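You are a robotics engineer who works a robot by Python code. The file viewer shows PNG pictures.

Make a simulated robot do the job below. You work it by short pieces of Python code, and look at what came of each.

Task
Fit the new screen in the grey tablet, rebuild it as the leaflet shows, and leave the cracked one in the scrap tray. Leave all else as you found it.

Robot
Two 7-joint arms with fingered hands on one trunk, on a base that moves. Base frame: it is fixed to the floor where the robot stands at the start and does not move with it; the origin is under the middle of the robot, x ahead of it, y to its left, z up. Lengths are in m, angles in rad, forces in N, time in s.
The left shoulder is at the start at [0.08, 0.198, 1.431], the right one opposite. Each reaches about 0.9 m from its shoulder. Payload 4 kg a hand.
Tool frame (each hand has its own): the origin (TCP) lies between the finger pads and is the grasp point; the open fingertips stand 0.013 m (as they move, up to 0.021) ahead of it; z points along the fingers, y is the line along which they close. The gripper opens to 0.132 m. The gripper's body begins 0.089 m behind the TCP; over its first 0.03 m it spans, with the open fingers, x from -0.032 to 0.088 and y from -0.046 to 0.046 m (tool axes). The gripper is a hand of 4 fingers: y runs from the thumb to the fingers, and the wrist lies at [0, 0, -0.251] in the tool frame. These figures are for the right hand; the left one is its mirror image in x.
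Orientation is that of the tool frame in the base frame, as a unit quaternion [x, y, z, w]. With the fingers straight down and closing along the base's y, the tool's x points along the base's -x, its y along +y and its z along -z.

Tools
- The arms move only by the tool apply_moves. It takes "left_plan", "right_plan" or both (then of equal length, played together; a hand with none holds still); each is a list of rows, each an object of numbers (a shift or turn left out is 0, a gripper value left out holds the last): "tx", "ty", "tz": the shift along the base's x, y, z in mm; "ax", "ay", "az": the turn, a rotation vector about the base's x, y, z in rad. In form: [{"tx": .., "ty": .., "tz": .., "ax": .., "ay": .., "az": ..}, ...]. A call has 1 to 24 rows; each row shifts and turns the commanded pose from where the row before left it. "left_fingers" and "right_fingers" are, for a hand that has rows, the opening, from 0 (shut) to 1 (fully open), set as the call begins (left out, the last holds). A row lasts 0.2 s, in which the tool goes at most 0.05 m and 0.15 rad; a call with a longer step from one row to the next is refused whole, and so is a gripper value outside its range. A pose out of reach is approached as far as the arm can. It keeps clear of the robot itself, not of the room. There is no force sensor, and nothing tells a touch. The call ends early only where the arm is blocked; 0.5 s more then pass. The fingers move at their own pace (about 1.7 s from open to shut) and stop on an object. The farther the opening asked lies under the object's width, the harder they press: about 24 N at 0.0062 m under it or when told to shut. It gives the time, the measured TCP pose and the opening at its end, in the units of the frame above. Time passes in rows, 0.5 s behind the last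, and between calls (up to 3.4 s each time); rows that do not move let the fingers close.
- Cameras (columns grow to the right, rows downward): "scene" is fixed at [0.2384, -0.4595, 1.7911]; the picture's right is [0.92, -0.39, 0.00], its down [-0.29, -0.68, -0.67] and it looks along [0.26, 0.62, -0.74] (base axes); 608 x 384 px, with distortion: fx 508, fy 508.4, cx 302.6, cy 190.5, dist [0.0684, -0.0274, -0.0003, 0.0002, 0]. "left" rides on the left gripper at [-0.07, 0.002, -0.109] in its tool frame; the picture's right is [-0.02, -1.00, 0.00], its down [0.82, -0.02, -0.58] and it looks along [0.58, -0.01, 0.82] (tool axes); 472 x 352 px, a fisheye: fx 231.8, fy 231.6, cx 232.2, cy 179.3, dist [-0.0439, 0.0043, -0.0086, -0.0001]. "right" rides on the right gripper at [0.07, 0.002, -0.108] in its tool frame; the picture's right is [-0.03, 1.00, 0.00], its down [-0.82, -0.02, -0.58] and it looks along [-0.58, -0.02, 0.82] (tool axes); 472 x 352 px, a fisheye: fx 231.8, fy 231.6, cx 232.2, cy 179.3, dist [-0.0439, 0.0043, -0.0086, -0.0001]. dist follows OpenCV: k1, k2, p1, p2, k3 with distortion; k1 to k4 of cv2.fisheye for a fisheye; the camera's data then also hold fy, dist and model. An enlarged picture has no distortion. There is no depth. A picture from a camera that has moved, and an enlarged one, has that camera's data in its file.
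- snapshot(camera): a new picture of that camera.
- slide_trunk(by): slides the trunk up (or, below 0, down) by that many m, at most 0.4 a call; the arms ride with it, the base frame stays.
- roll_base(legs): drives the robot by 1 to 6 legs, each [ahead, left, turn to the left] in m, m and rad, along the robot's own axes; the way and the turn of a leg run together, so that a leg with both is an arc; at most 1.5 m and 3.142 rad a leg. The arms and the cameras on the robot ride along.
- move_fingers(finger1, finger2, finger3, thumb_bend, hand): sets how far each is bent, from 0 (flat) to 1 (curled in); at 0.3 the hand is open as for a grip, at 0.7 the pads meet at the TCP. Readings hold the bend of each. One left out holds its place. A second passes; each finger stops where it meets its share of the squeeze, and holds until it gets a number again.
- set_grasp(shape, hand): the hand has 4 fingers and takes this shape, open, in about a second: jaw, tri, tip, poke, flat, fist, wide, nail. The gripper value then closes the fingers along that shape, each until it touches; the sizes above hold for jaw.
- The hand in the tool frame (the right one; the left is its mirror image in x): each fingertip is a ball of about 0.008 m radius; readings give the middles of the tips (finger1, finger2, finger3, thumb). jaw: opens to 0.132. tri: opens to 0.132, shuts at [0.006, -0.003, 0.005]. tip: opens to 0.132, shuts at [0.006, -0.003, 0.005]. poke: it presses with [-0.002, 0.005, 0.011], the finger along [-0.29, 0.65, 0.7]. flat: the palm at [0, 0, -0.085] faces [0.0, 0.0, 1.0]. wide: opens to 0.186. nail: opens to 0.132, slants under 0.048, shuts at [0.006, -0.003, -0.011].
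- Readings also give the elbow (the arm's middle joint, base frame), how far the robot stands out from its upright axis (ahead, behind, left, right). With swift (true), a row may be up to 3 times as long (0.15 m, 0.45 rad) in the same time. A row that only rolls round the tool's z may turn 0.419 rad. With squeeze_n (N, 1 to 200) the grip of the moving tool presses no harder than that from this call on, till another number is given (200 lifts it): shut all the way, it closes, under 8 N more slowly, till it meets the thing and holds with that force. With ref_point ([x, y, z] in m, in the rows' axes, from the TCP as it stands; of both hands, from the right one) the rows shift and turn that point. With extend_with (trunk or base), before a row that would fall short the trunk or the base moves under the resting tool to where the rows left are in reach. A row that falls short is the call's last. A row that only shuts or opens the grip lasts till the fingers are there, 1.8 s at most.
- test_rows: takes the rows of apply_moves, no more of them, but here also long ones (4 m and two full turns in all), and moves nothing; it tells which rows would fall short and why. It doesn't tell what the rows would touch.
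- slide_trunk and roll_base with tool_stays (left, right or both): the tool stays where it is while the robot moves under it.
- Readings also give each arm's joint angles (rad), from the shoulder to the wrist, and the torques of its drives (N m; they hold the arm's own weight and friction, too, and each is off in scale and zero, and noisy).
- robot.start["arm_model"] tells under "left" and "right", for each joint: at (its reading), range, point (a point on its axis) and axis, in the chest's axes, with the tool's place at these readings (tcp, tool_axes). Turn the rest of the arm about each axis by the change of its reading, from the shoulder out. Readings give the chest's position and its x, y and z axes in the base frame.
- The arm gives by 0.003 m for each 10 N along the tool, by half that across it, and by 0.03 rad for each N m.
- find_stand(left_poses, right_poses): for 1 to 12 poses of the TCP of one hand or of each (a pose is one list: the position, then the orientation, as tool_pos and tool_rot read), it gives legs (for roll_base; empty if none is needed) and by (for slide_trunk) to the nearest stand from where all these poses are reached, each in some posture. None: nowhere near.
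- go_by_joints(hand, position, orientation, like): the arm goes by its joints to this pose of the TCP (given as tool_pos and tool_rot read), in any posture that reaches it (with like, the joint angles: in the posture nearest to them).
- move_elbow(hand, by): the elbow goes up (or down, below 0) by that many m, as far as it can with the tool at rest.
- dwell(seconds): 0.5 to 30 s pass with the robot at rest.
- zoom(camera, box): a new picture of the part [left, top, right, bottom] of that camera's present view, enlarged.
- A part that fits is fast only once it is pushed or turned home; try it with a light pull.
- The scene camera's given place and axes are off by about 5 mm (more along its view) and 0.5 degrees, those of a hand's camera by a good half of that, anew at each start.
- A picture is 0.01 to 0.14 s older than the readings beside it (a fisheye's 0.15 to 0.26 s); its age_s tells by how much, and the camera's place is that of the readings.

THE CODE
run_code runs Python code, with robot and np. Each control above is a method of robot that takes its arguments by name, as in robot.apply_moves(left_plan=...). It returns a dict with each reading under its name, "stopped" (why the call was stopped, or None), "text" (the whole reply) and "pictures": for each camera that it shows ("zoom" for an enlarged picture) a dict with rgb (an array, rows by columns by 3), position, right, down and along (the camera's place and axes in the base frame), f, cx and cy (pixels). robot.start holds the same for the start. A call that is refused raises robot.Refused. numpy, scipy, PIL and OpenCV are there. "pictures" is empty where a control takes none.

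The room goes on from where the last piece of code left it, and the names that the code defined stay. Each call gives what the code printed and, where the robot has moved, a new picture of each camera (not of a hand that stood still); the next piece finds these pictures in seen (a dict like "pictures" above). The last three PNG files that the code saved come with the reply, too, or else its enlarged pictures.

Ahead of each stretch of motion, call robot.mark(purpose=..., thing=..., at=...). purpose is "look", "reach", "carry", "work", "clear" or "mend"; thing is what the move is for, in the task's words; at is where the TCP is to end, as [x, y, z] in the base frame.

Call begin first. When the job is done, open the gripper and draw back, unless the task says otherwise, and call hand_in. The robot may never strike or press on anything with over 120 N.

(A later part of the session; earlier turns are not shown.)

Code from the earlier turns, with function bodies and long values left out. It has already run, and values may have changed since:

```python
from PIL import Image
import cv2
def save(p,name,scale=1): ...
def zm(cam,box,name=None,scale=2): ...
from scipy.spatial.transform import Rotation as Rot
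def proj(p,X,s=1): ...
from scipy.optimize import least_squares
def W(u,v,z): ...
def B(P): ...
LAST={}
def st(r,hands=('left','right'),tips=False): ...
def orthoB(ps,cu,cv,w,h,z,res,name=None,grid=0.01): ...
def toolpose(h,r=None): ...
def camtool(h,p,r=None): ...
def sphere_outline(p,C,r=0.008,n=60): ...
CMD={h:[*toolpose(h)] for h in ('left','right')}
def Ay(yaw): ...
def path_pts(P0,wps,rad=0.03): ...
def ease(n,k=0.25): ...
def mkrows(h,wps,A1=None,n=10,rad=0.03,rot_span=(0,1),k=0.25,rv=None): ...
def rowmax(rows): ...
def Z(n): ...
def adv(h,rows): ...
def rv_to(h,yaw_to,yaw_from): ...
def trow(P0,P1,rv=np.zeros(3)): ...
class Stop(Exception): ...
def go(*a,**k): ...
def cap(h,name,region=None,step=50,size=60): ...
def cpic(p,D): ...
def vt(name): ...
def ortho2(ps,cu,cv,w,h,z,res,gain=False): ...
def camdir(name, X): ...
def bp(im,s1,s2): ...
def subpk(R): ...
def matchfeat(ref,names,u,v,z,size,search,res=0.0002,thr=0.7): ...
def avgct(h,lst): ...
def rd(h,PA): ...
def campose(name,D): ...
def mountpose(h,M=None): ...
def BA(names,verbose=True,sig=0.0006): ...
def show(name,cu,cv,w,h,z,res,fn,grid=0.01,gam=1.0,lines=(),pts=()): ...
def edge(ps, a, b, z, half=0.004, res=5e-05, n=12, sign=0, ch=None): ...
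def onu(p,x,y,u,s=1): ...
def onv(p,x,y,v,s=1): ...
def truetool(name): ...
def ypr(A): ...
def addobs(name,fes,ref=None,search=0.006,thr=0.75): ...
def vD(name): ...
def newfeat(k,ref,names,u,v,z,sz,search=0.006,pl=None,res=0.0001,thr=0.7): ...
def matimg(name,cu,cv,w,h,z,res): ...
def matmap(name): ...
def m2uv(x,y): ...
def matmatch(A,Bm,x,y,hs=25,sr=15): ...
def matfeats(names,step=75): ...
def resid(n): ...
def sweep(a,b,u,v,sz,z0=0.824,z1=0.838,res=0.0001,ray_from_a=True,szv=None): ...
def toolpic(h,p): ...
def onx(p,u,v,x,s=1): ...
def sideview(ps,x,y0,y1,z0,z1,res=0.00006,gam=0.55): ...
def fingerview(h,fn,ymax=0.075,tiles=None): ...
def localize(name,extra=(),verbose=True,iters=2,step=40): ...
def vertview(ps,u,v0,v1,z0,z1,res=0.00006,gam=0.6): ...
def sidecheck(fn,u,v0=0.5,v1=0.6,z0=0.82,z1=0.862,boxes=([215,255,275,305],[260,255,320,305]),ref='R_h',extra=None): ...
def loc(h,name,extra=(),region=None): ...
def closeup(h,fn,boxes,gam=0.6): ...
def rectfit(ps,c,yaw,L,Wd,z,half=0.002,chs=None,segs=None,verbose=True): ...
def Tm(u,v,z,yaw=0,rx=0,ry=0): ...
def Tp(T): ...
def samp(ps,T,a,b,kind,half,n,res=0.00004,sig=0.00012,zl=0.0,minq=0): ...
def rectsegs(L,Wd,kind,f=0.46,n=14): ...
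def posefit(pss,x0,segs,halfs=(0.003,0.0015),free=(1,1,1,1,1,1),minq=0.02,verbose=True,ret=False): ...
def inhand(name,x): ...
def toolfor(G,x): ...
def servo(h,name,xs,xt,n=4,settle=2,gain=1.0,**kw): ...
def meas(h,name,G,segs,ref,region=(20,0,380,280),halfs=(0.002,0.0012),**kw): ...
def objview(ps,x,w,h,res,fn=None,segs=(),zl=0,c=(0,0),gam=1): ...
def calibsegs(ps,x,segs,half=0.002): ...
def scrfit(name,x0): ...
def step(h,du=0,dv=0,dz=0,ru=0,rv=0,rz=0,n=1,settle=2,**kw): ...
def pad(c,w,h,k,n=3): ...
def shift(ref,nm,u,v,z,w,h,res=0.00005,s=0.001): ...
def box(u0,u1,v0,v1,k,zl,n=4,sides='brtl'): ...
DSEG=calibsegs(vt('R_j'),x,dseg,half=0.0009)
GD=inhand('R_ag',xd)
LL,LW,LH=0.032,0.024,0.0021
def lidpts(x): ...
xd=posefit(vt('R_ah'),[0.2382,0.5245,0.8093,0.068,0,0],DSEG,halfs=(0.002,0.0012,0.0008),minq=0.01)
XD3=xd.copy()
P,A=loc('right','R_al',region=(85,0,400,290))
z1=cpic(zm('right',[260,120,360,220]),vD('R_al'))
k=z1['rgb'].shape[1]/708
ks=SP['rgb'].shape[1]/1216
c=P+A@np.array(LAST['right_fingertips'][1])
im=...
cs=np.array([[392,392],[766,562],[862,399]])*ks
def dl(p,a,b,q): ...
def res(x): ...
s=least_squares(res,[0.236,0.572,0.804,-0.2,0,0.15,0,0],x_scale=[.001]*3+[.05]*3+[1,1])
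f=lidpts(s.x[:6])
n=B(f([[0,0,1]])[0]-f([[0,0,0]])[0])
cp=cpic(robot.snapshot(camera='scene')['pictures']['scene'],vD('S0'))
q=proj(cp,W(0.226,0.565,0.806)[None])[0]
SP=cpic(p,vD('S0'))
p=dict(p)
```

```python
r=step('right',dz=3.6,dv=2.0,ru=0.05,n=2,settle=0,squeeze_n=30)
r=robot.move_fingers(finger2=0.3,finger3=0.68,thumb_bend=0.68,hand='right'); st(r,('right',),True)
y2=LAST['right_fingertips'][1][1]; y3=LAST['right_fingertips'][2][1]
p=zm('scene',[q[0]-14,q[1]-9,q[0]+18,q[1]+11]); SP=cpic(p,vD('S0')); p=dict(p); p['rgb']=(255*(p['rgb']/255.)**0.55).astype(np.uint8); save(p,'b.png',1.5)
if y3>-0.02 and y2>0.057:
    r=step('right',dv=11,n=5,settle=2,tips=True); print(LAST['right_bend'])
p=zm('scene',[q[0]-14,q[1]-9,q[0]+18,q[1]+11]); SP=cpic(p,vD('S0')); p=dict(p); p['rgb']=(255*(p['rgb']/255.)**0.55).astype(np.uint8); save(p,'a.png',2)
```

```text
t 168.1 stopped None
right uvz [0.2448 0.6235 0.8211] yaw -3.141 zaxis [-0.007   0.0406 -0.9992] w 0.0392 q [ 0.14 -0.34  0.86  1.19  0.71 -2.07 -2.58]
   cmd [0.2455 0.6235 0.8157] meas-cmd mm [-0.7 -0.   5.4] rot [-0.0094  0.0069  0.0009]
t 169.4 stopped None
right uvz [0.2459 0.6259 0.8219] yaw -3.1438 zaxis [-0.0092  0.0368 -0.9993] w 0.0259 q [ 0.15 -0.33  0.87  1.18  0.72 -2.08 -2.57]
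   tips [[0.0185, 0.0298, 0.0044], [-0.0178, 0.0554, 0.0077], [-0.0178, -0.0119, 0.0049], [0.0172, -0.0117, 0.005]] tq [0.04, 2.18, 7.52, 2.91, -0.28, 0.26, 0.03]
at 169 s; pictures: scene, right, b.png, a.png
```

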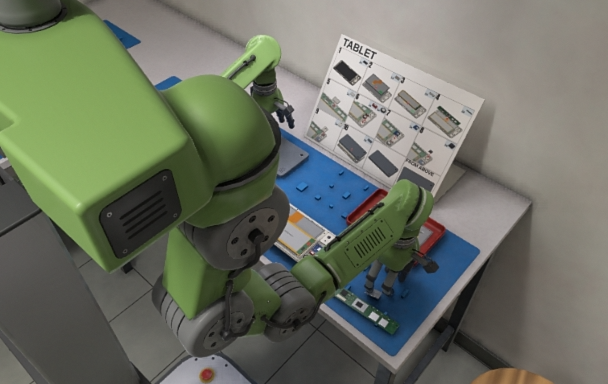

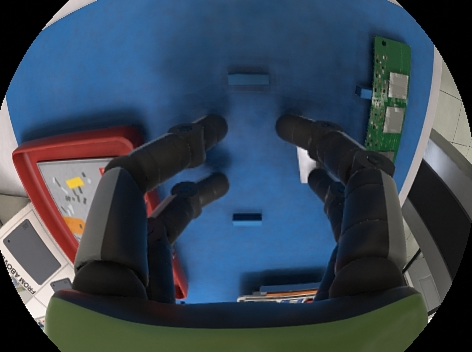

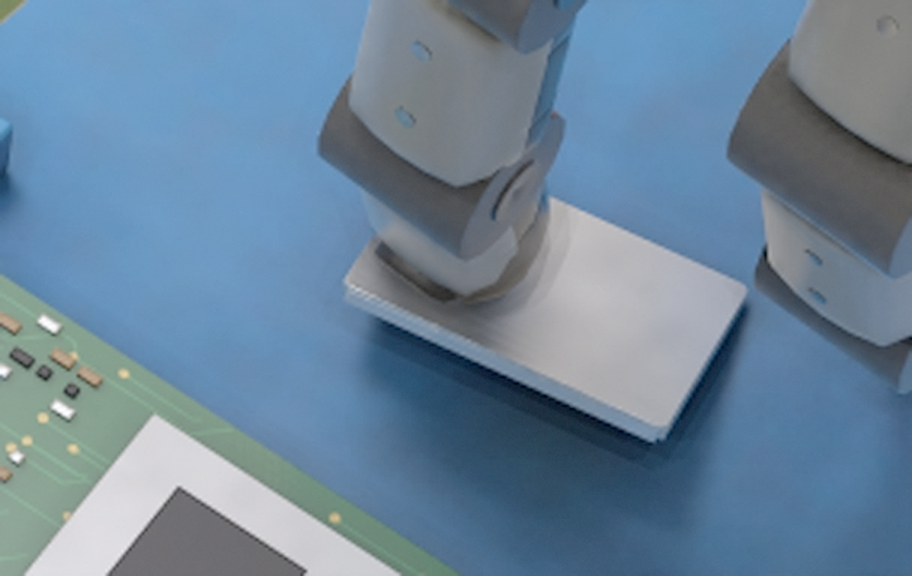

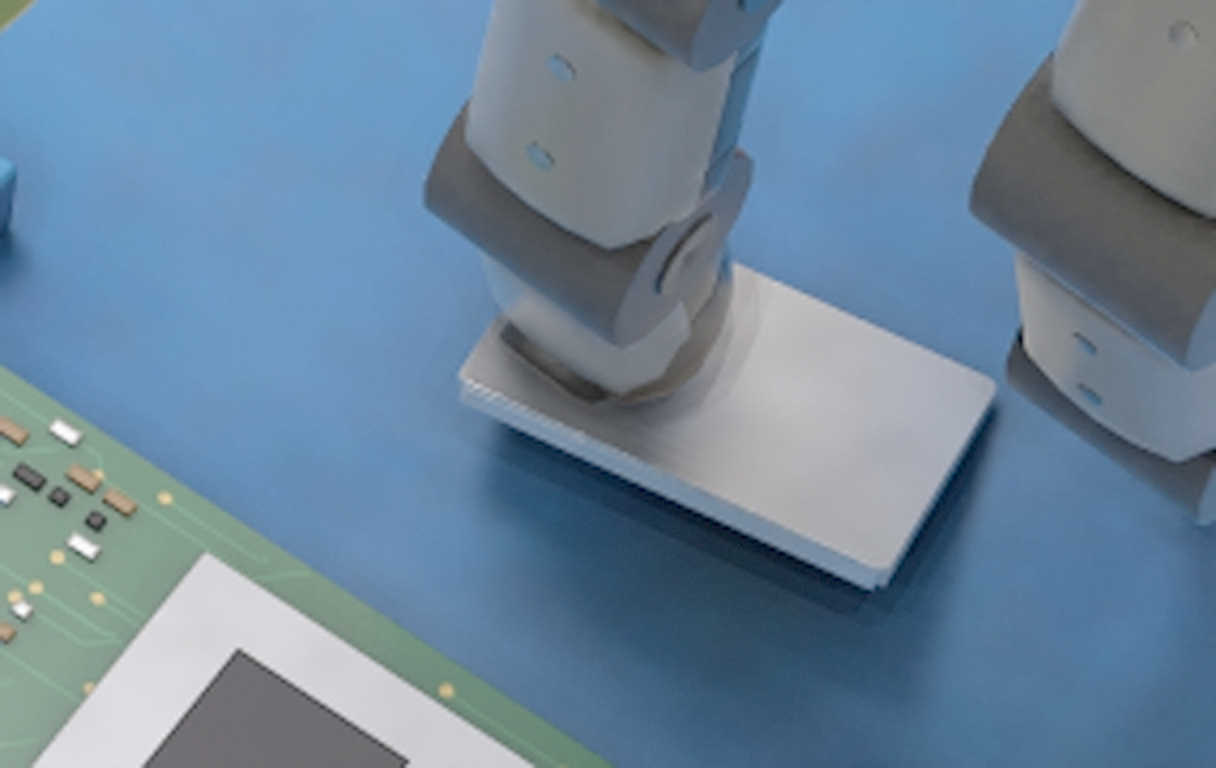

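```python
rr=mkrows('right',[W(0.2455,0.624,0.841)],Ay(np.pi),n=4)
r=go(right=rr,tips=True,squeeze_n=20)
r=robot.move_fingers(finger2=0.66,finger3=0.62,hand='right'); st(r,('right',),True)
r=robot.dwell(seconds=2.5); st(r,('right',),True); print(LAST['right_bend'])
closeup('right','b.png',[[170,110,300,240]],gam=0.7)
```

```text
t 170.7 stopped None
right uvz [0.2449 0.6257 0.8412] yaw -3.1453 zaxis [-0.0011  0.0017 -1.    ] w 0.0259 q [ 0.13 -0.33  0.93  1.16  0.77 -2.19 -2.5 ]
   tips [[0.0185, 0.0298, 0.0044], [-0.0183, 0.0699, 0.0065], [-0.0178, -0.0119, 0.0049], [0.0172, -0.0117, 0.005]] tq [0.04, 7.23, 17.16, 8.86, -0.09, 0.02, -0.03]
   cmd [0.2455 0.624  0.841 ] meas-cmd mm [-0.6  1.7  0.2] rot [ 0.0017  0.0011 -0.0037]
t 172.0 stopped None
right uvz [0.245  0.6256 0.8411] yaw -3.1453 zaxis [-0.0011  0.0017 -1.    ] w 0.0259 q [ 0.13 -0.33  0.93  1.16  0.77 -2.19 -2.5 ]
   tips [[0.0185, 0.0298, 0.0044], [-0.0182, 0.0362, 0.0115], [-0.0179, -0.0213, 0.0049], [0.0172, -0.0117, 0.005]] tq [0.13, 7.15, 17.35, 8.57, -0.06, 0.02, -0.01]
t 174.6 stopped None
right uvz [0.245  0.6256 0.841 ] yaw -3.1453 zaxis [-0.0011  0.0017 -1.    ] w 0.0259 q [ 0.13 -0.33  0.93  1.16  0.77 -2.19 -2.5 ]
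   tips [[0.0185, 0.0298, 0.0044], [-0.0173, 0.0146, 0.0056], [-0.0179, -0.0213, 0.0049], [0.0184, -0.0106, 0.0057]] tq [0.26, 6.69, 17.16, 8.85, -0.07, 0.01, -0.03]
[0.57, 0.66, 0.62, 0.68]
at 175 s; pictures: scene, right, b.png
```

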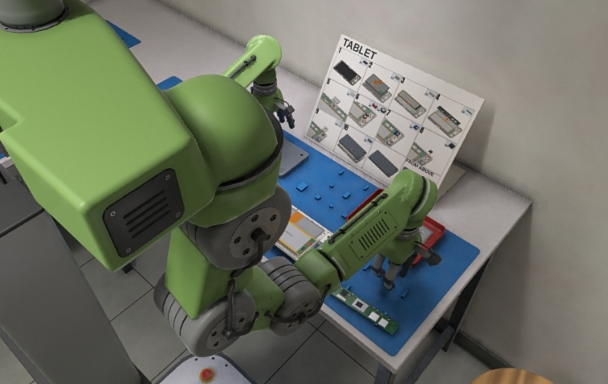

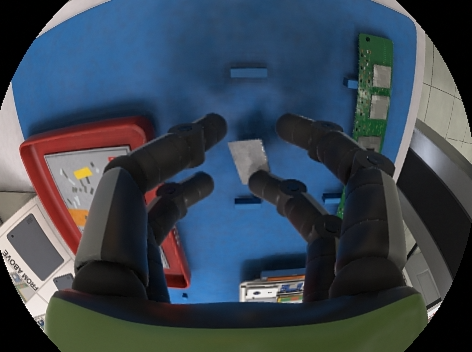

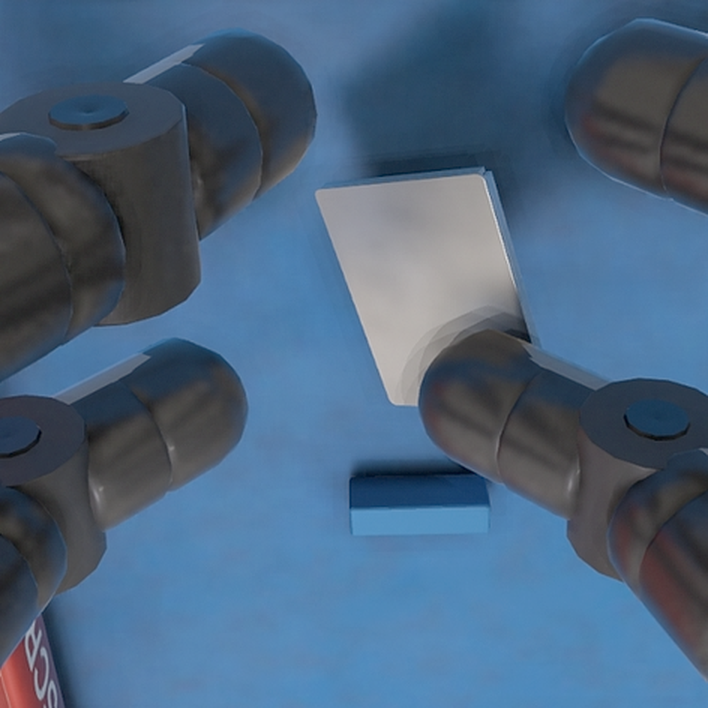

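```python
def lidtool(box,corners,lines,x0):
    z=toolpic('right',zm('right',box)); k=z['rgb'].shape[1]/708
    def pts(x):
        R=np.diag([1,-1,-1])@Rot.from_rotvec(x[3:]).as_matrix()
        return x[:3]+(R@np.array([[-LL/2,-LW/2,0],[LL/2,-LW/2,0],[LL/2,LW/2,0],[-LL/2,LW/2,0]]).T).T,R
    def res(x):
        C,_=pts(x); e=[]
        for i,q in corners.items(): e+=list(proj(z,C[i:i+1])[0]-np.array(q)*k)
        for (i,j),q in lines: e.append(dl(z,C[i],C[j],np.array(q)*k))
        return np.array(e)
    s=least_squares(res,x0,x_scale=[.001]*3+[.05]*3); C,R=pts(s.x)
    print(np.round(s.fun,1)); print('corners NL,NR,FR,FL (tool mm)\n',np.round(C*1000,1)); n=R[:,2]; print('normal',n,'tilt',np.degrees(np.arccos(-n[2])))
    print('ball dist',[(np.array(t)-s.x[:3])@n for t in LAST['right_fingertips']]); return s.x,C
xl,C=lidtool([170,110,300,240],{2:(314,190),1:(487,172),3:(392,407)},[((0,1),(527,330))],[-0.01,0.005,0.02,-0.5,0,0.2])
```

```text
[ 0.6 -0.3 -1.1  0.5 -0.8  0.2  1.3]
corners NL,NR,FR,FL (tool mm)
 [[-22.1  23.6   9.5]
 [  8.3  14.5  13.7]
 [  0.9  -4.8  25.8]
 [-29.5   4.2  21.7]]
normal [-0.0385 -0.5203 -0.8531] tilt 31.447337006427738
ball dist [np.float64(-0.0004255649710561477), np.float64(0.007838210944341402), np.float64(0.027136936956419024), np.float64(0.019488966886504703)]
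at 175 s; pictures: 2519_zoom.png
```

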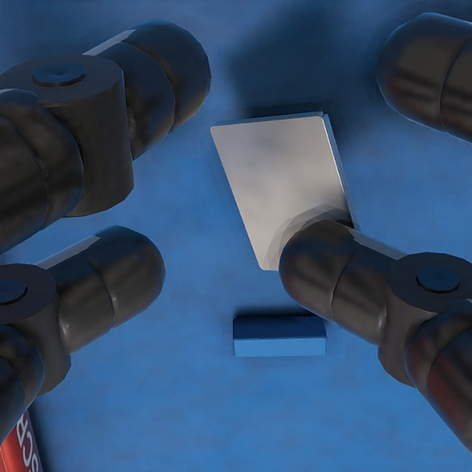

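```python
r=robot.move_fingers(finger2=0.49,hand='right'); st(r,('right',),True)
rr=mkrows('right',[W(0.197,0.617,0.846)],n=7)+Z(2)
r=go(right=rr,tips=True); print(LAST['right_bend'])
P,A=loc('right','R_am',region=(85,0,400,290))
closeup('right','b.png',[[220,110,350,240]],gam=0.7)
show('R_am',0.19,0.60,0.09,0.08,0.808,0.0001,'a.png',gam=0.7)
```

```text
t 175.7 stopped None
right uvz [0.245  0.6256 0.841 ] yaw -3.1453 zaxis [-0.0011  0.0017 -1.    ] w 0.0259 q [ 0.13 -0.33  0.93  1.16  0.77 -2.19 -2.5 ]
   tips [[0.0185, 0.0298, 0.0044], [-0.0183, 0.0399, 0.0063], [-0.0179, -0.0213, 0.0049], [0.0184, -0.0106, 0.0057]] tq [0.03, 6.92, 17.24, 8.48, -0.07, 0.0, 0.0]
t 177.7 stopped None
right uvz [0.1962 0.6173 0.8448] yaw -3.1453 zaxis [-0.0011  0.0017 -1.    ] w 0.0259 q [ 0.01 -0.39  0.98  1.18  0.78 -2.2  -2.36]
   tips [[0.0185, 0.0298, 0.0044], [-0.0182, 0.0441, 0.0046], [-0.0179, -0.0213, 0.0049], [0.0181, -0.0118, 0.0065]] tq [0.37, 6.83, 17.2, 8.67, 0.02, 0.05, -0.03]
   cmd [0.197 0.617 0.846] meas-cmd mm [-0.8  0.3 -1.2] rot [ 0.0017  0.0011 -0.0037]
[0.57, 0.49, 0.62, 0.68]
R_am n 99 99 res med/max 0.09 0.66 corr [-0.1 -1.2  0.7  1.3  0.5  0.1] 
   tool [0.197  0.616  0.8458] [3.1388 0.0006 0.0025]
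   true-cmd mm [ 0.04 -1.02 -0.15] rot [ 0.0025 -0.0006 -0.0028]
at 178 s; pictures: scene, right, b.png, a.png
```

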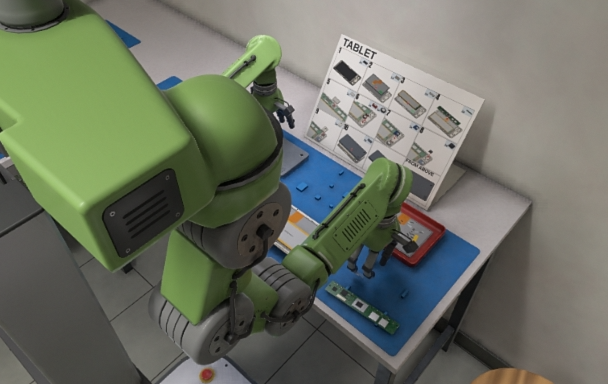

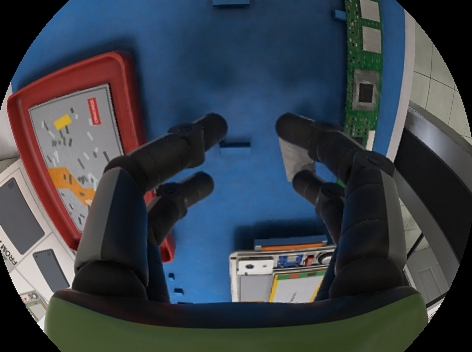

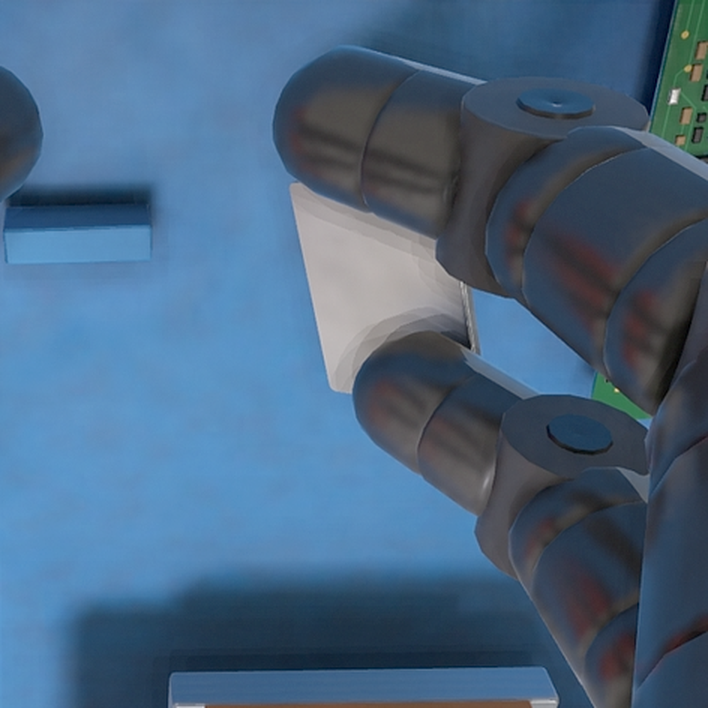

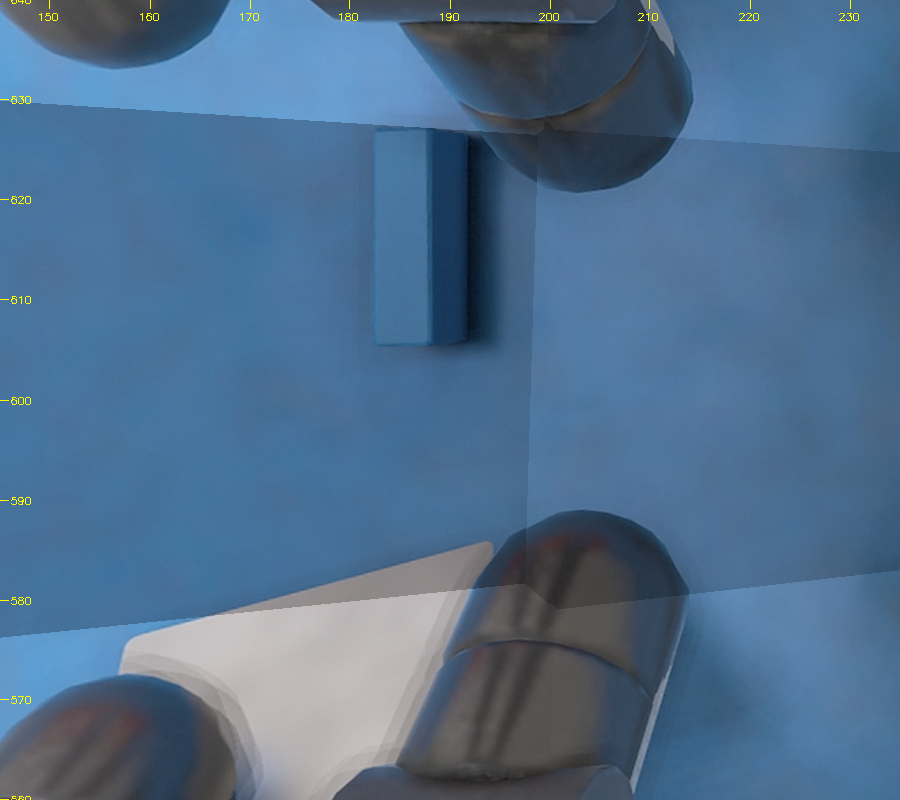

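```python
def lidtool(box,corners,lines,x0,ball=None):
    z=toolpic('right',zm('right',box)); k=z['rgb'].shape[1]/708
    def pts(x):
        R=np.diag([1,-1,-1])@Rot.from_rotvec(x[3:]).as_matrix()
        return x[:3]+(R@np.array([[-LL/2,-LW/2,0],[LL/2,-LW/2,0],[LL/2,LW/2,0],[-LL/2,LW/2,0]]).T).T,R
    def res(x):
        C,R=pts(x); e=[]
        for i,q in corners.items(): e+=list(proj(z,C[i:i+1])[0]-np.array(q)*k)
        for (i,j),q in lines: e.append(dl(z,C[i],C[j],np.array(q)*k))
        if ball is not None: e.append(((np.array(ball)-x[:3])@R[:,2]-0.00785)/0.0003); e.append(R[0,2]/0.05)
        return np.array(e)
    s=least_squares(res,x0,x_scale=[.001]*3+[.05]*3); C,R=pts(s.x)
    print(np.round(s.fun,1)); print('corners NL,NR,FR,FL (tool mm)\n',np.round(C*1000,1)); n=R[:,2]; print('normal',n,'tilt',np.degrees(np.arccos(-n[2])))
    return s.x,C,n
xl,C,n=lidtool([220,110,350,240],{2:(288,182),3:(330,393)},[((0,1),(460,283)),((0,1),(472,350))],[-0.01,0.042,0.02,-0.9,0,0.3],ball=LAST['right_fingertips'][1])
for c in C: print(B(P+A@c),B(P+A@(c-n*0.0021)))
cp=cpic(robot.snapshot(camera='scene')['pictures']['scene'],vD('S0')); q=proj(cp,W(0.185,0.58,0.82)[None])[0]
p=zm('scene',[q[0]-22,q[1]-16,q[0]+22,q[1]+14]); SP=cpic(p,vD('S0')); im=(255*(p['rgb']/255.)**0.55).astype(np.uint8).copy()
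for c in proj(SP,P+C@A.T): cv2.circle(im,(int(c[0]),int(c[1])),2,(255,0,0),-1)
Image.fromarray(im).resize((1216,768),Image.LANCZOS).save('a.png')
```

```text
[-0.2  0.   0.2 -0.   0.5 -0.6  0.   0.2]
corners NL,NR,FR,FL (tool mm)
 [[-21.7  51.7   7.9]
 [  8.2  44.2  16.4]
 [ -0.3  29.   32.8]
 [-30.2  36.5  24.3]]
normal [ 0.008  -0.7356 -0.6773] tilt 47.36367899575924
[0.1752 0.5643 0.8378] [0.1752 0.5628 0.8364]
[0.2052 0.5718 0.8294] [0.2051 0.5702 0.828 ]
[0.1967 0.5871 0.813 ] [0.1967 0.5855 0.8115]
[0.1668 0.5797 0.8214] [0.1668 0.5781 0.82  ]
at 178 s; pictures: a.png
```

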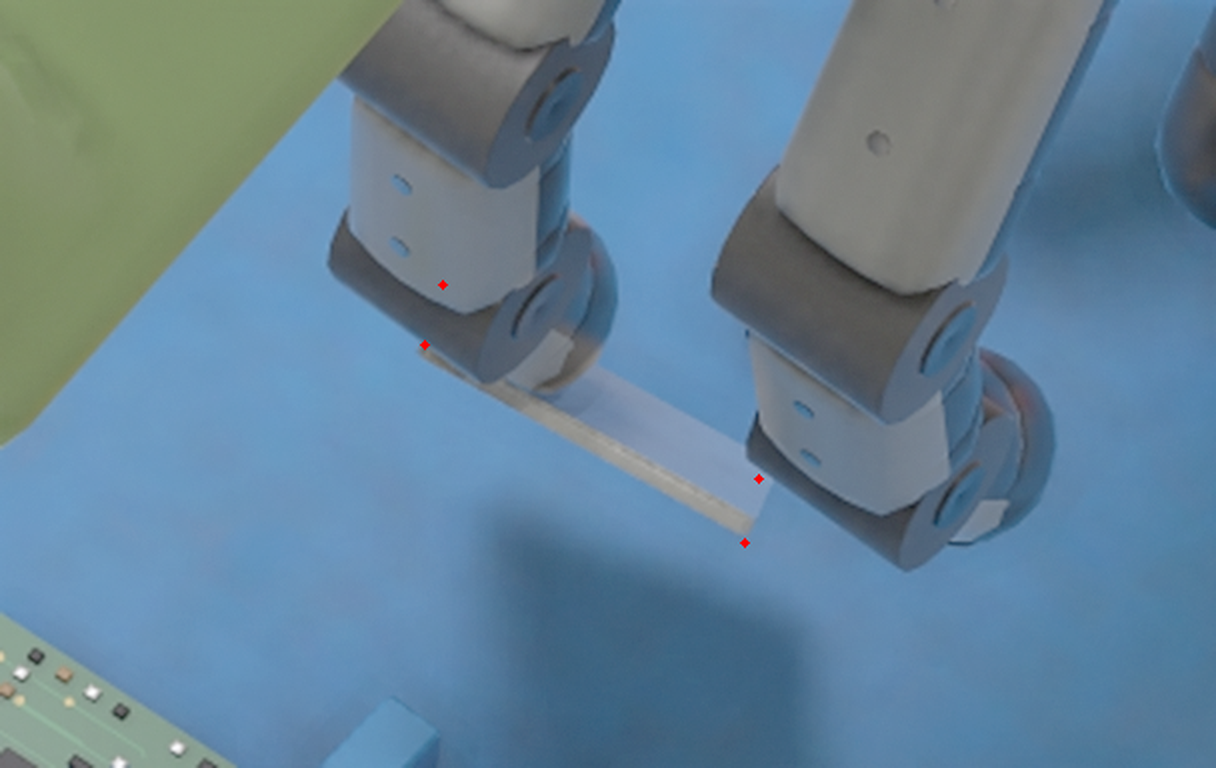

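```python
rr=mkrows('right',[W(0.186,0.626,0.8368),W(0.186,0.635,0.8368),W(0.186,0.6435,0.8408)],n=12,rad=0.004)+Z(2)
print(rowmax(rr))
r=go(right=rr,tips=True)
P,A=toolpose('right')
q=proj(cp,W(0.18,0.595,0.812)[None])[0]
p=zm('scene',[q[0]-24,q[1]-16,q[0]+24,q[1]+16]); SP=cpic(p,vD('S0')); im=(255*(p['rgb']/255.)**0.55).astype(np.uint8).copy()
Image.fromarray(im).resize((1216,768),Image.LANCZOS).save('a.png')
closeup('right','b.png',[[230,110,360,240]],gam=0.7)
```

```text
(np.float64(3.597515868451967), np.float64(0.0))
t 180.6 stopped None
right uvz [0.1853 0.6442 0.8418] yaw -3.1453 zaxis [-0.0011  0.0017 -1.    ] w 0.0259 q [-0.02 -0.28  0.94  1.09  0.76 -2.17 -2.36]
   tips [[0.0185, 0.0298, 0.0044], [-0.0182, 0.0441, 0.0046], [-0.0179, -0.0213, 0.0049], [0.0181, -0.0118, 0.0065]] tq [0.29, 8.16, 17.81, 8.17, -0.01, -0.02, -0.01]
   cmd [0.186  0.6435 0.8408] meas-cmd mm [-0.7  0.7  1. ] rot [ 0.0017  0.0011 -0.0037]
at 181 s; pictures: scene, right, a.png, b.png
```

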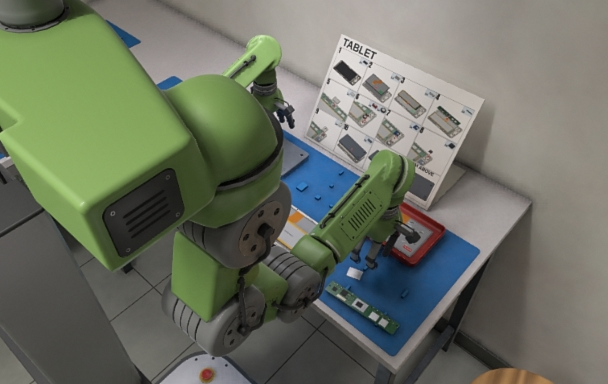

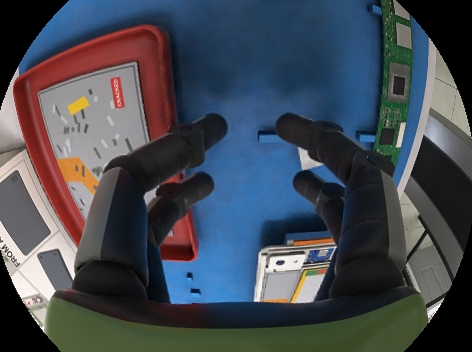

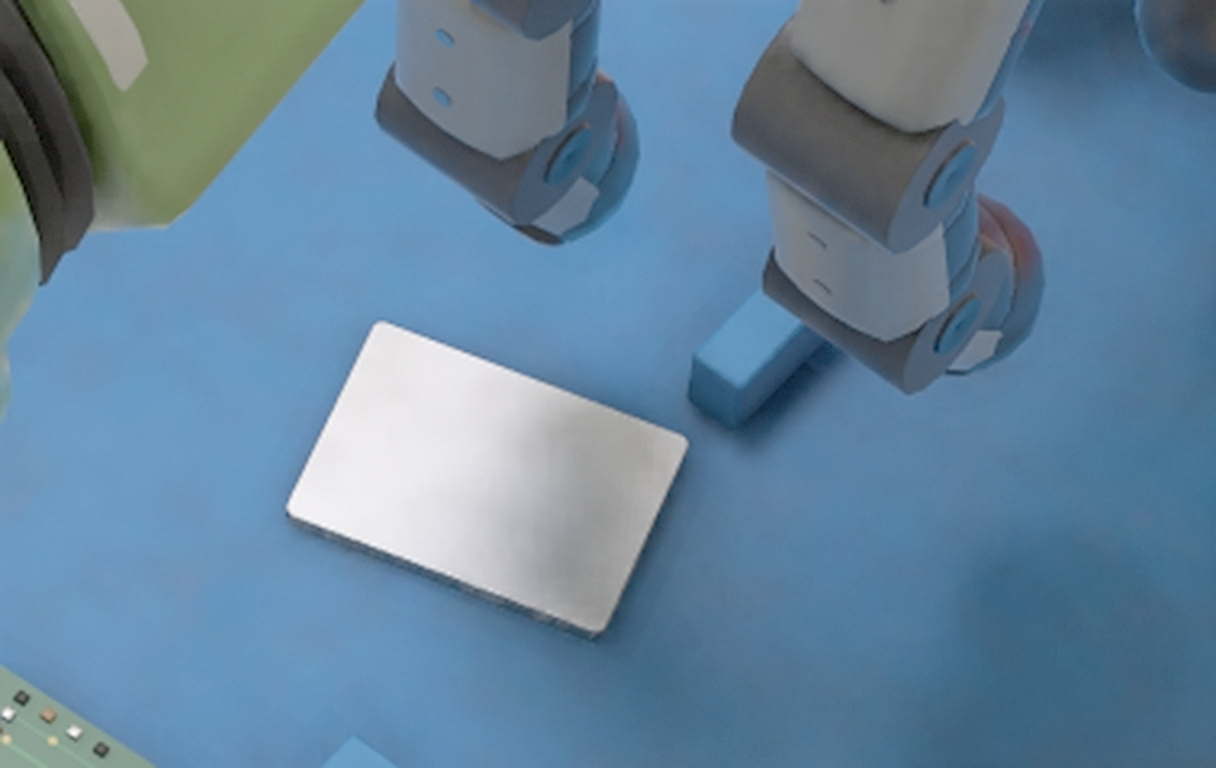

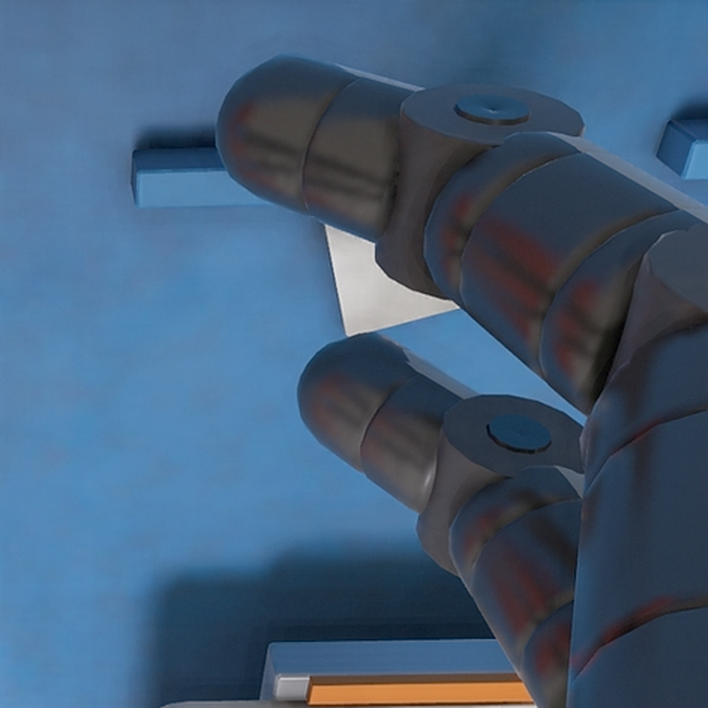

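```python
robot.mark(purpose='reach',thing='main board',at=[float(x) for x in W(0.2367,0.5247,0.8222)])
r=robot.move_fingers(finger1=0.615,finger2=0.615,finger3=0.615,thumb_bend=0.625,hand='right'); st(r,('right',),True)
rr=mkrows('right',[W(0.2367,0.5252,0.845),W(0.2367,0.5252,0.8300)],Ay(np.pi+0.068),n=10,rad=0.012,rot_span=(0,0.8))+Z(2)
print(rowmax(rr)); print(robot.test_rows(right_plan=rr)['text'][:100])
r=go(right=rr,tips=True)
P,A=loc('right','R_an',region=(85,0,380,280))
xd=posefit(vt('R_an'),XD3,DSEG,halfs=(0.002,0.0012,0.0008),minq=0.01)
GD=inhand('R_an',xd);print('in hand',GD[0]*1000,'yaw diff',xd[3]-((ypr(A)[0])%(2*np.pi)-np.pi))
objview(vt('R_an'),xd,0.19,0.06,0.00014,'a.png',gam=0.7)
```

```text
t 181.5 stopped None
right uvz [0.1853 0.6443 0.8418] yaw -3.1453 zaxis [-0.0011  0.0017 -1.    ] w 0.03 q [-0.02 -0.28  0.94  1.09  0.76 -2.17 -2.36]
   tips [[0.0175, 0.0229, 0.0047], [-0.0184, 0.0237, 0.0046], [-0.018, -0.0233, 0.0049], [0.0189, -0.0215, 0.0061]] tq [0.32, 7.41, 17.41, 8.84, -0.12, 0.0, -0.01]
(np.float64(17.51521931759324), np.float64(0.010625000000000011))
every row is in reach
right fingertips at the last pose, as now bent (base frame): [[0.564, -0.02, 0
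t 183.8 stopped stopped in row 10 (right hand): the arm was blocked (arm near the robot's body); the commanded pose is now the measured one
right uvz [0.2323 0.535  0.8421] yaw -3.0826 zaxis [-0.0017  0.0061 -1.    ] w 0.0297 q [ 0.14 -0.69  1.    1.48  0.8  -2.22 -2.54]
   tips [[0.0175, 0.0229, 0.0047], [-0.0177, 0.0224, 0.0045], [-0.018, -0.0233, 0.0049], [0.0189, -0.0215, 0.0061]] tq [0.15, 2.53, 15.42, 8.75, -0.12, 0.04, 0.02]
   cmd [0.2367 0.5252 0.83  ] meas-cmd mm [-4.4  9.8 12.1] rot [ 0.0061  0.0018 -0.009 ]
time: 183.8
left_tool_pos: [0.5655, 0.5411, 0.8684]
left_tool_rot: [0.538, 0.843, -0.001, -0.002]
left_grip_width: 0.1308
left_shape: jaw
left_bend: [0.3, 0.3, 0.3, 0.31]
left_fingertips: [[-0.0185, 0.0741, 0.006], [0.0182, 0.0744, 0.0067], [0.0179, -0.074, 0.0051], [-0.0178, -0.0738, 0.0048]]
left_joint angles: [0.103, 0.197, 0.742, 0.791, 0.745, -2.15, 0.637]
left_joint torques: [0.03, 13.82, 12.31, 6.92, 0.1, -0.34, 0.05]
left_elbow: [0.3014, 0.3835, 1.1056]
right_tool_pos: [0.5831, 0.0142, 0.8421]
right_tool_rot: [0.858, -0.513, 0.001, -0.003]
right_grip_width: 0.0297
right_shape: fingers
right_bend: [0.61, 0.61, 0.61, 0.62]
right_fingertips: [[0.0175, 0.0229, 0.0047], [-0.0177, 0.0224, 0.0045], [-0.018, -0.0233, 0.0049], [0.0189, -0.0215, 0.0061]]
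right_joint angles: [0.136, -0.693, 1.004, 1.475, 0.796, -2.225, -2.539]
right_joint torques: [0.15, 2.53, 15.42, 8.75, -0.12, 0.04, 0.02]
right_elbow: [0.2819, -0.0804, 1.0637]
right joints allow a turn about the tool's z of: [0.175, -0.524]
trunk travel left (down, up): [-0.756, 0.084]
robot x, y, heading: [0.1517, 0.0721, 0.442]
stands out: [0.659, 0.275, 0.31, 0.331]
chest position: [0.1548, 0.0723, 1.3425]
chest axes: [[0.9048, 0.4257, -0.0024], [-0.4257, 0.9049, -0.0001], [0.0021, 0.0011, 1.0]]
stopped in row 10 (right hand): the arm was blocked (arm near the robot's body); the commanded pose is now the measured one
Traceback (most recent call last):
  File "code140", line 6, in <module>
    r=go(right=rr,tips=True)
  File "code16", line 8, in go
    raise Stop(r['stopped'])
Stop: stopped in row 10 (right hand): the arm was blocked (arm near the robot's body); the commanded pose is now the measured one
at 184 s; pictures: scene, right
```

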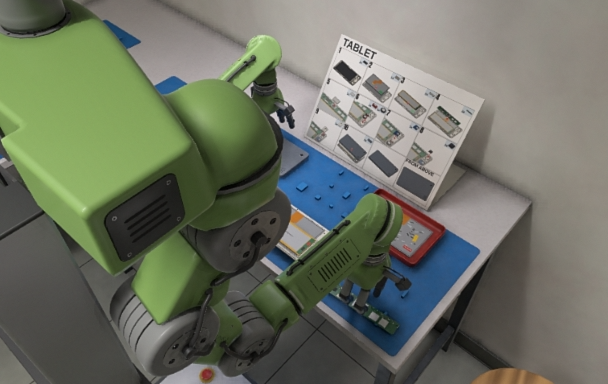

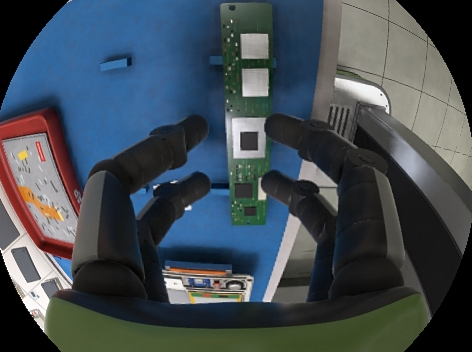

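```python
r=robot.move_elbow(hand='right',by=0.03); st(r,('right',)); print(B(np.array(LAST['right_elbow'])), r['text'][-300:])
CMD['right']=[*toolpose('right')]
rr=mkrows('right',[W(0.2367,0.5252,0.840),W(0.2367,0.5252,0.8300)],Ay(np.pi+0.068),n=5,rad=0.005,rot_span=(0,0.8))+Z(2)
r=go(right=rr,tips=True); print(B(np.array(LAST['right_elbow'])))
P,A=loc('right','R_an',region=(85,0,380,280))
xd=posefit(vt('R_an'),XD3,DSEG,halfs=(0.002,0.0012,0.0008),minq=0.01)
GD=inhand('R_an',xd);print('in hand',GD[0]*1000,'yaw diff',xd[3]-((ypr(A)[0])%(2*np.pi)-np.pi))
objview(vt('R_an'),xd,0.19,0.06,0.00014,'a.png',gam=0.7)
```

```text
t 184.2 stopped None
right uvz [0.2328 0.5328 0.8444] yaw -3.0826 zaxis [-0.0029  0.0077 -1.    ] w 0.0297 q [ 0.14 -0.69  1.    1.48  0.8  -2.23 -2.54]
[0.1915 0.222  1.0637] proached as far as the arm can: row 1
trunk travel left (down, up): [-0.756, 0.084]
robot x, y, heading: [0.1517, 0.0721, 0.442]
stands out: [0.658, 0.275, 0.31, 0.331]
chest position: [0.1525, 0.0723, 1.3429]
chest axes: [[0.9049, 0.4257, -0.0017], [-0.4257, 0.9049, -0.0001], [0.0015, 0.0008, 1.0]]
t 185.7 stopped None
right uvz [0.2376 0.5258 0.8281] yaw -3.0726 zaxis [ 0.0056 -0.001  -1.    ] w 0.0297 q [ 0.15 -0.69  0.96  1.48  0.76 -2.18 -2.59]
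   tips [[0.0175, 0.0229, 0.0047], [-0.0177, 0.0224, 0.0045], [-0.018, -0.0233, 0.0049], [0.0189, -0.0215, 0.0061]] tq [-0.12, 2.89, 15.07, 8.91, -0.11, 0.09, 0.01]
   cmd [0.2367 0.5252 0.83  ] meas-cmd mm [ 0.9  0.6 -1.9] rot [-0.001  -0.0056  0.001 ]
[0.1943 0.2215 1.0597]
R_an n 49 49 res med/max 0.09 0.44 corr [ 0.9  0.3 -0.4  0.3  2.3  1.5] 
   tool [0.2376 0.5261 0.8275] [-3.073   0.0063 -0.002 ]
   true-cmd mm [ 0.94  0.87 -2.52] rot [-0.002  -0.0063  0.0006]
pose [0.238  0.5248 0.8092 0.0674 0.0021 0.0005] inl 82 85 rms mm 0.042
in hand [ 0.204   1.3072 18.3008] yaw diff -0.0012098430099828916
at 186 s; pictures: scene, right, a.png
```

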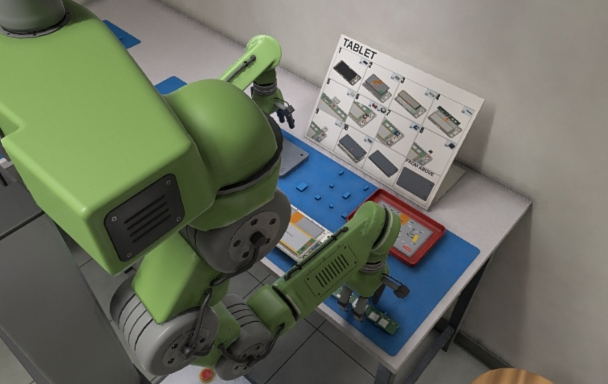

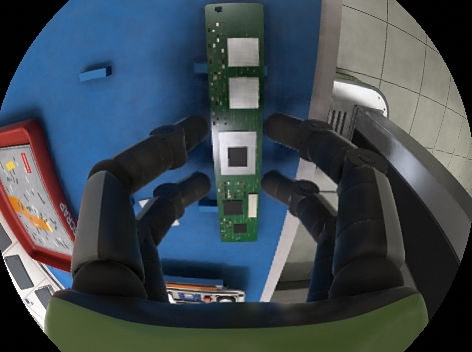

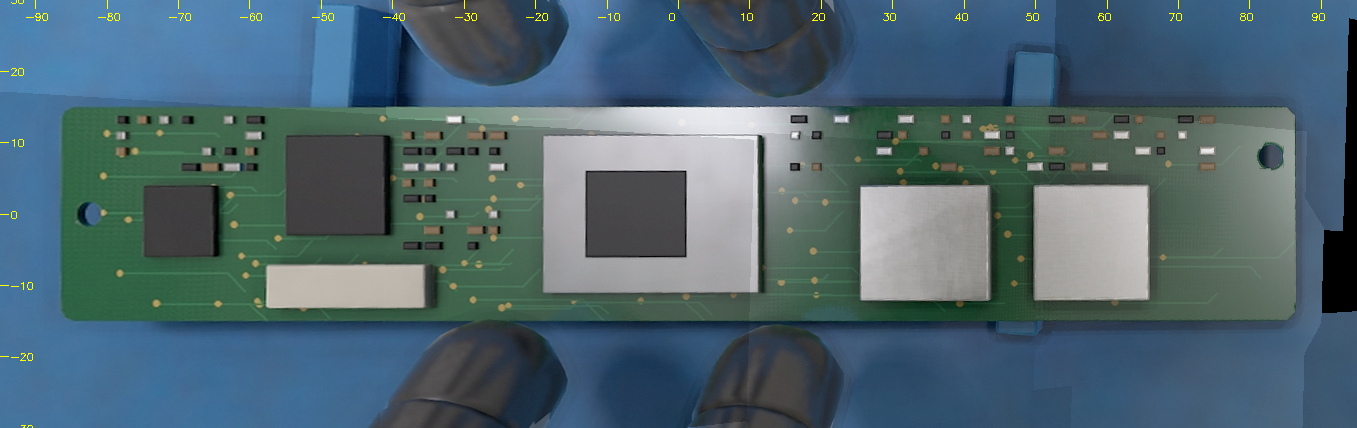

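```python
r=step('right',du=-1.0,dz=-5.6,n=3,settle=2,squeeze_n=9,tips=True)
P,A=loc('right','R_ao',region=(85,0,380,280))
xd=posefit(vt('R_ao'),xd,DSEG,halfs=(0.0015,0.0008),minq=0.01)
GD=inhand('R_ao',xd);print('in hand',GD[0]*1000,'yaw diff',xd[3]-((ypr(A)[0])%(2*np.pi)-np.pi))
objview(vt('R_ao'),xd,0.19,0.06,0.00014,'a.png',gam=0.7)
```

```text
t 186.8 stopped None
right uvz [0.2365 0.5262 0.8242] yaw -3.0726 zaxis [ 0.0028 -0.0005 -1.    ] w 0.0297 q [ 0.15 -0.69  0.94  1.48  0.75 -2.16 -2.6 ]
   tips [[0.0175, 0.0229, 0.0047], [-0.0177, 0.0224, 0.0045], [-0.018, -0.0233, 0.0049], [0.0189, -0.0215, 0.0061]] tq [0.28, 3.07, 14.31, 8.41, -0.09, 0.07, -0.05]
   cmd [0.2357 0.5252 0.8244] meas-cmd mm [ 0.8  1.  -0.2] rot [-0.0005 -0.0028  0.001 ]
R_ao n 46 46 res med/max 0.09 0.58 corr [ 1.4 -1.4  0.1  0.3  0.5  0.7] 
   tool [0.2365 0.5248 0.8235] [-3.0738  0.0061 -0.0008]
   true-cmd mm [ 0.76 -0.42 -0.9 ] rot [-0.0008 -0.0061 -0.0002]
pose [ 0.2381  0.5247  0.8093  0.0672  0.0013 -0.0001] inl 84 85 rms mm 0.045
in hand [ 1.4917  0.1625 14.235 ] yaw diff -0.0005654353688304276
at 187 s; pictures: scene, right, a.png
```

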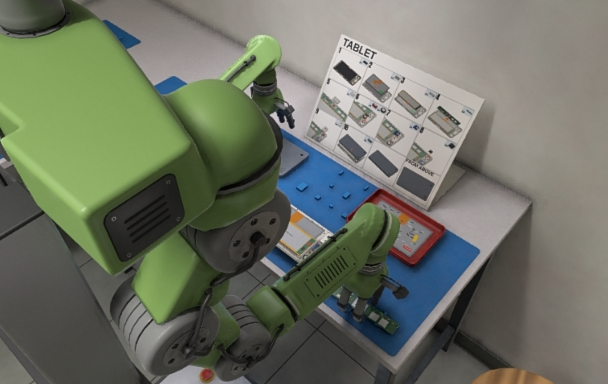

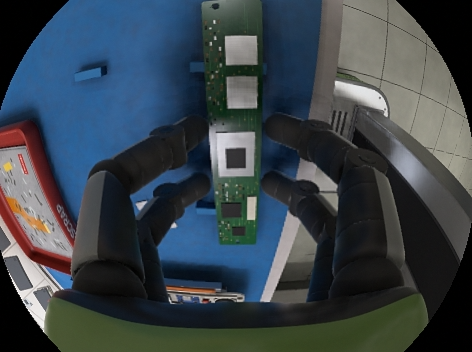

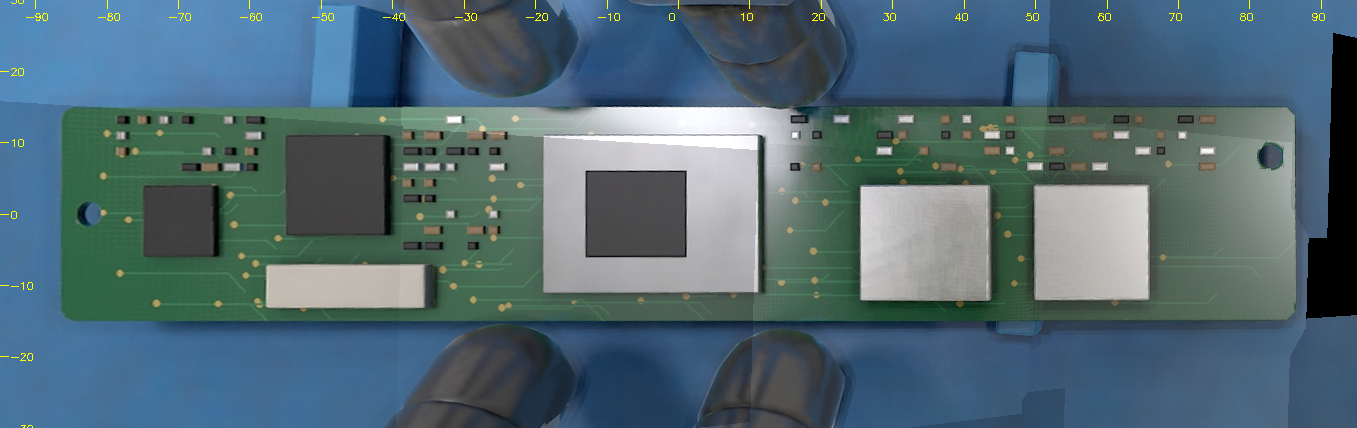

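```python
r=step('right',dz=-2.3,n=1,settle=1)
P,A=loc('right','R_ao',region=(85,0,380,280))
xd=posefit(vt('R_ao'),xd,DSEG,halfs=(0.0015,0.0008),minq=0.01)
GD=inhand('R_ao',xd);print('in hand',GD[0]*1000)
if 0.0116<GD[0][2]<0.0135:
    r=robot.move_fingers(finger1=0.72,finger2=0.72,finger3=0.72,thumb_bend=0.72,hand='right'); st(r,('right',),True)
    r=go(right=Z(3),tips=True)
    P,A=loc('right','R_ap',region=(85,0,380,280))
    xd=posefit(vt('R_ap'),xd,DSEG,halfs=(0.003,0.0015,0.0008),minq=0.01)
    GD=inhand('R_ap',xd);print('in hand',GD[0]*1000,'yaw diff',xd[3]-((ypr(A)[0])%(2*np.pi)-np.pi))
fingerview('right','a.png',ymax=0.05,tiles=[zm('right',[x,y,x+60,y+60]) for x in (110,160,205,250,300) for y in (100,150)])
```

```text
t 187.4 stopped None
right uvz [0.2376 0.5258 0.8206] yaw -3.0726 zaxis [ 0.0028 -0.0005 -1.    ] w 0.0297 q [ 0.15 -0.68  0.94  1.48  0.74 -2.15 -2.61]
   cmd [0.2357 0.5252 0.8221] meas-cmd mm [ 1.9  0.6 -1.5] rot [-0.0005 -0.0028  0.001 ]
R_ao n 45 45 res med/max 0.11 0.43 corr [ 1.6 -1.  -1.1  0.4  3.9  1.2] 
   tool [0.236  0.5252 0.8216] [-3.0736  0.0063 -0.0011]
   true-cmd mm [ 0.34  0.03 -0.47] rot [-0.0011 -0.0063 -0.    ]
pose [ 0.238   0.5247  0.8092  0.0671  0.0007 -0.0002] inl 81 83 rms mm 0.038
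in hand [ 1.8578  0.622  12.4094]
t 188.7 stopped None
right uvz [0.2367 0.526  0.8247] yaw -3.0726 zaxis [ 0.0044  0.0006 -1.    ] w 0.0168 q [ 0.15 -0.68  0.94  1.48  0.74 -2.15 -2.6 ]
   tips [[0.0183, 0.02, 0.006], [-0.0173, 0.0189, 0.007], [-0.0181, -0.015, 0.0047], [0.0179, -0.0126, 0.0057]] tq [-0.6, 1.27, 11.6, 6.05, -0.03, 0.06, 0.01]
t 189.4 stopped None
right uvz [0.2366 0.526  0.8248] yaw -3.0753 zaxis [ 0.0077  0.0029 -1.    ] w 0.0168 q [ 0.14 -0.68  0.94  1.48  0.74 -2.16 -2.6 ]
   tips [[0.0179, 0.0193, 0.0071], [-0.0173, 0.0189, 0.007], [-0.0181, -0.015, 0.0047], [0.0179, -0.0126, 0.0057]] tq [-0.22, 1.18, 11.07, 5.44, 0.19, 0.18, -0.01]
   cmd [0.2357 0.5252 0.8221] meas-cmd mm [0.9 0.8 2.7] rot [ 0.0029 -0.0077 -0.0018]
R_ap n 47 47 res med/max 0.09 0.55 corr [-0.  -0.6  0.1  0.9 -0.1  1. ] 
   tool [0.237  0.5257 0.8239] [-3.0746  0.0088  0.0014]
   true-cmd mm [1.3  0.47 1.77] rot [ 0.0014 -0.0088 -0.001 ]
pose [0.238  0.5243 0.8092 0.0579 0.0014 0.0004] inl 83 85 rms mm 0.04
in hand [ 0.7829  1.4717 14.6749] yaw diff -0.009081642123568288
at 189 s; pictures: scene, right, a.png
```

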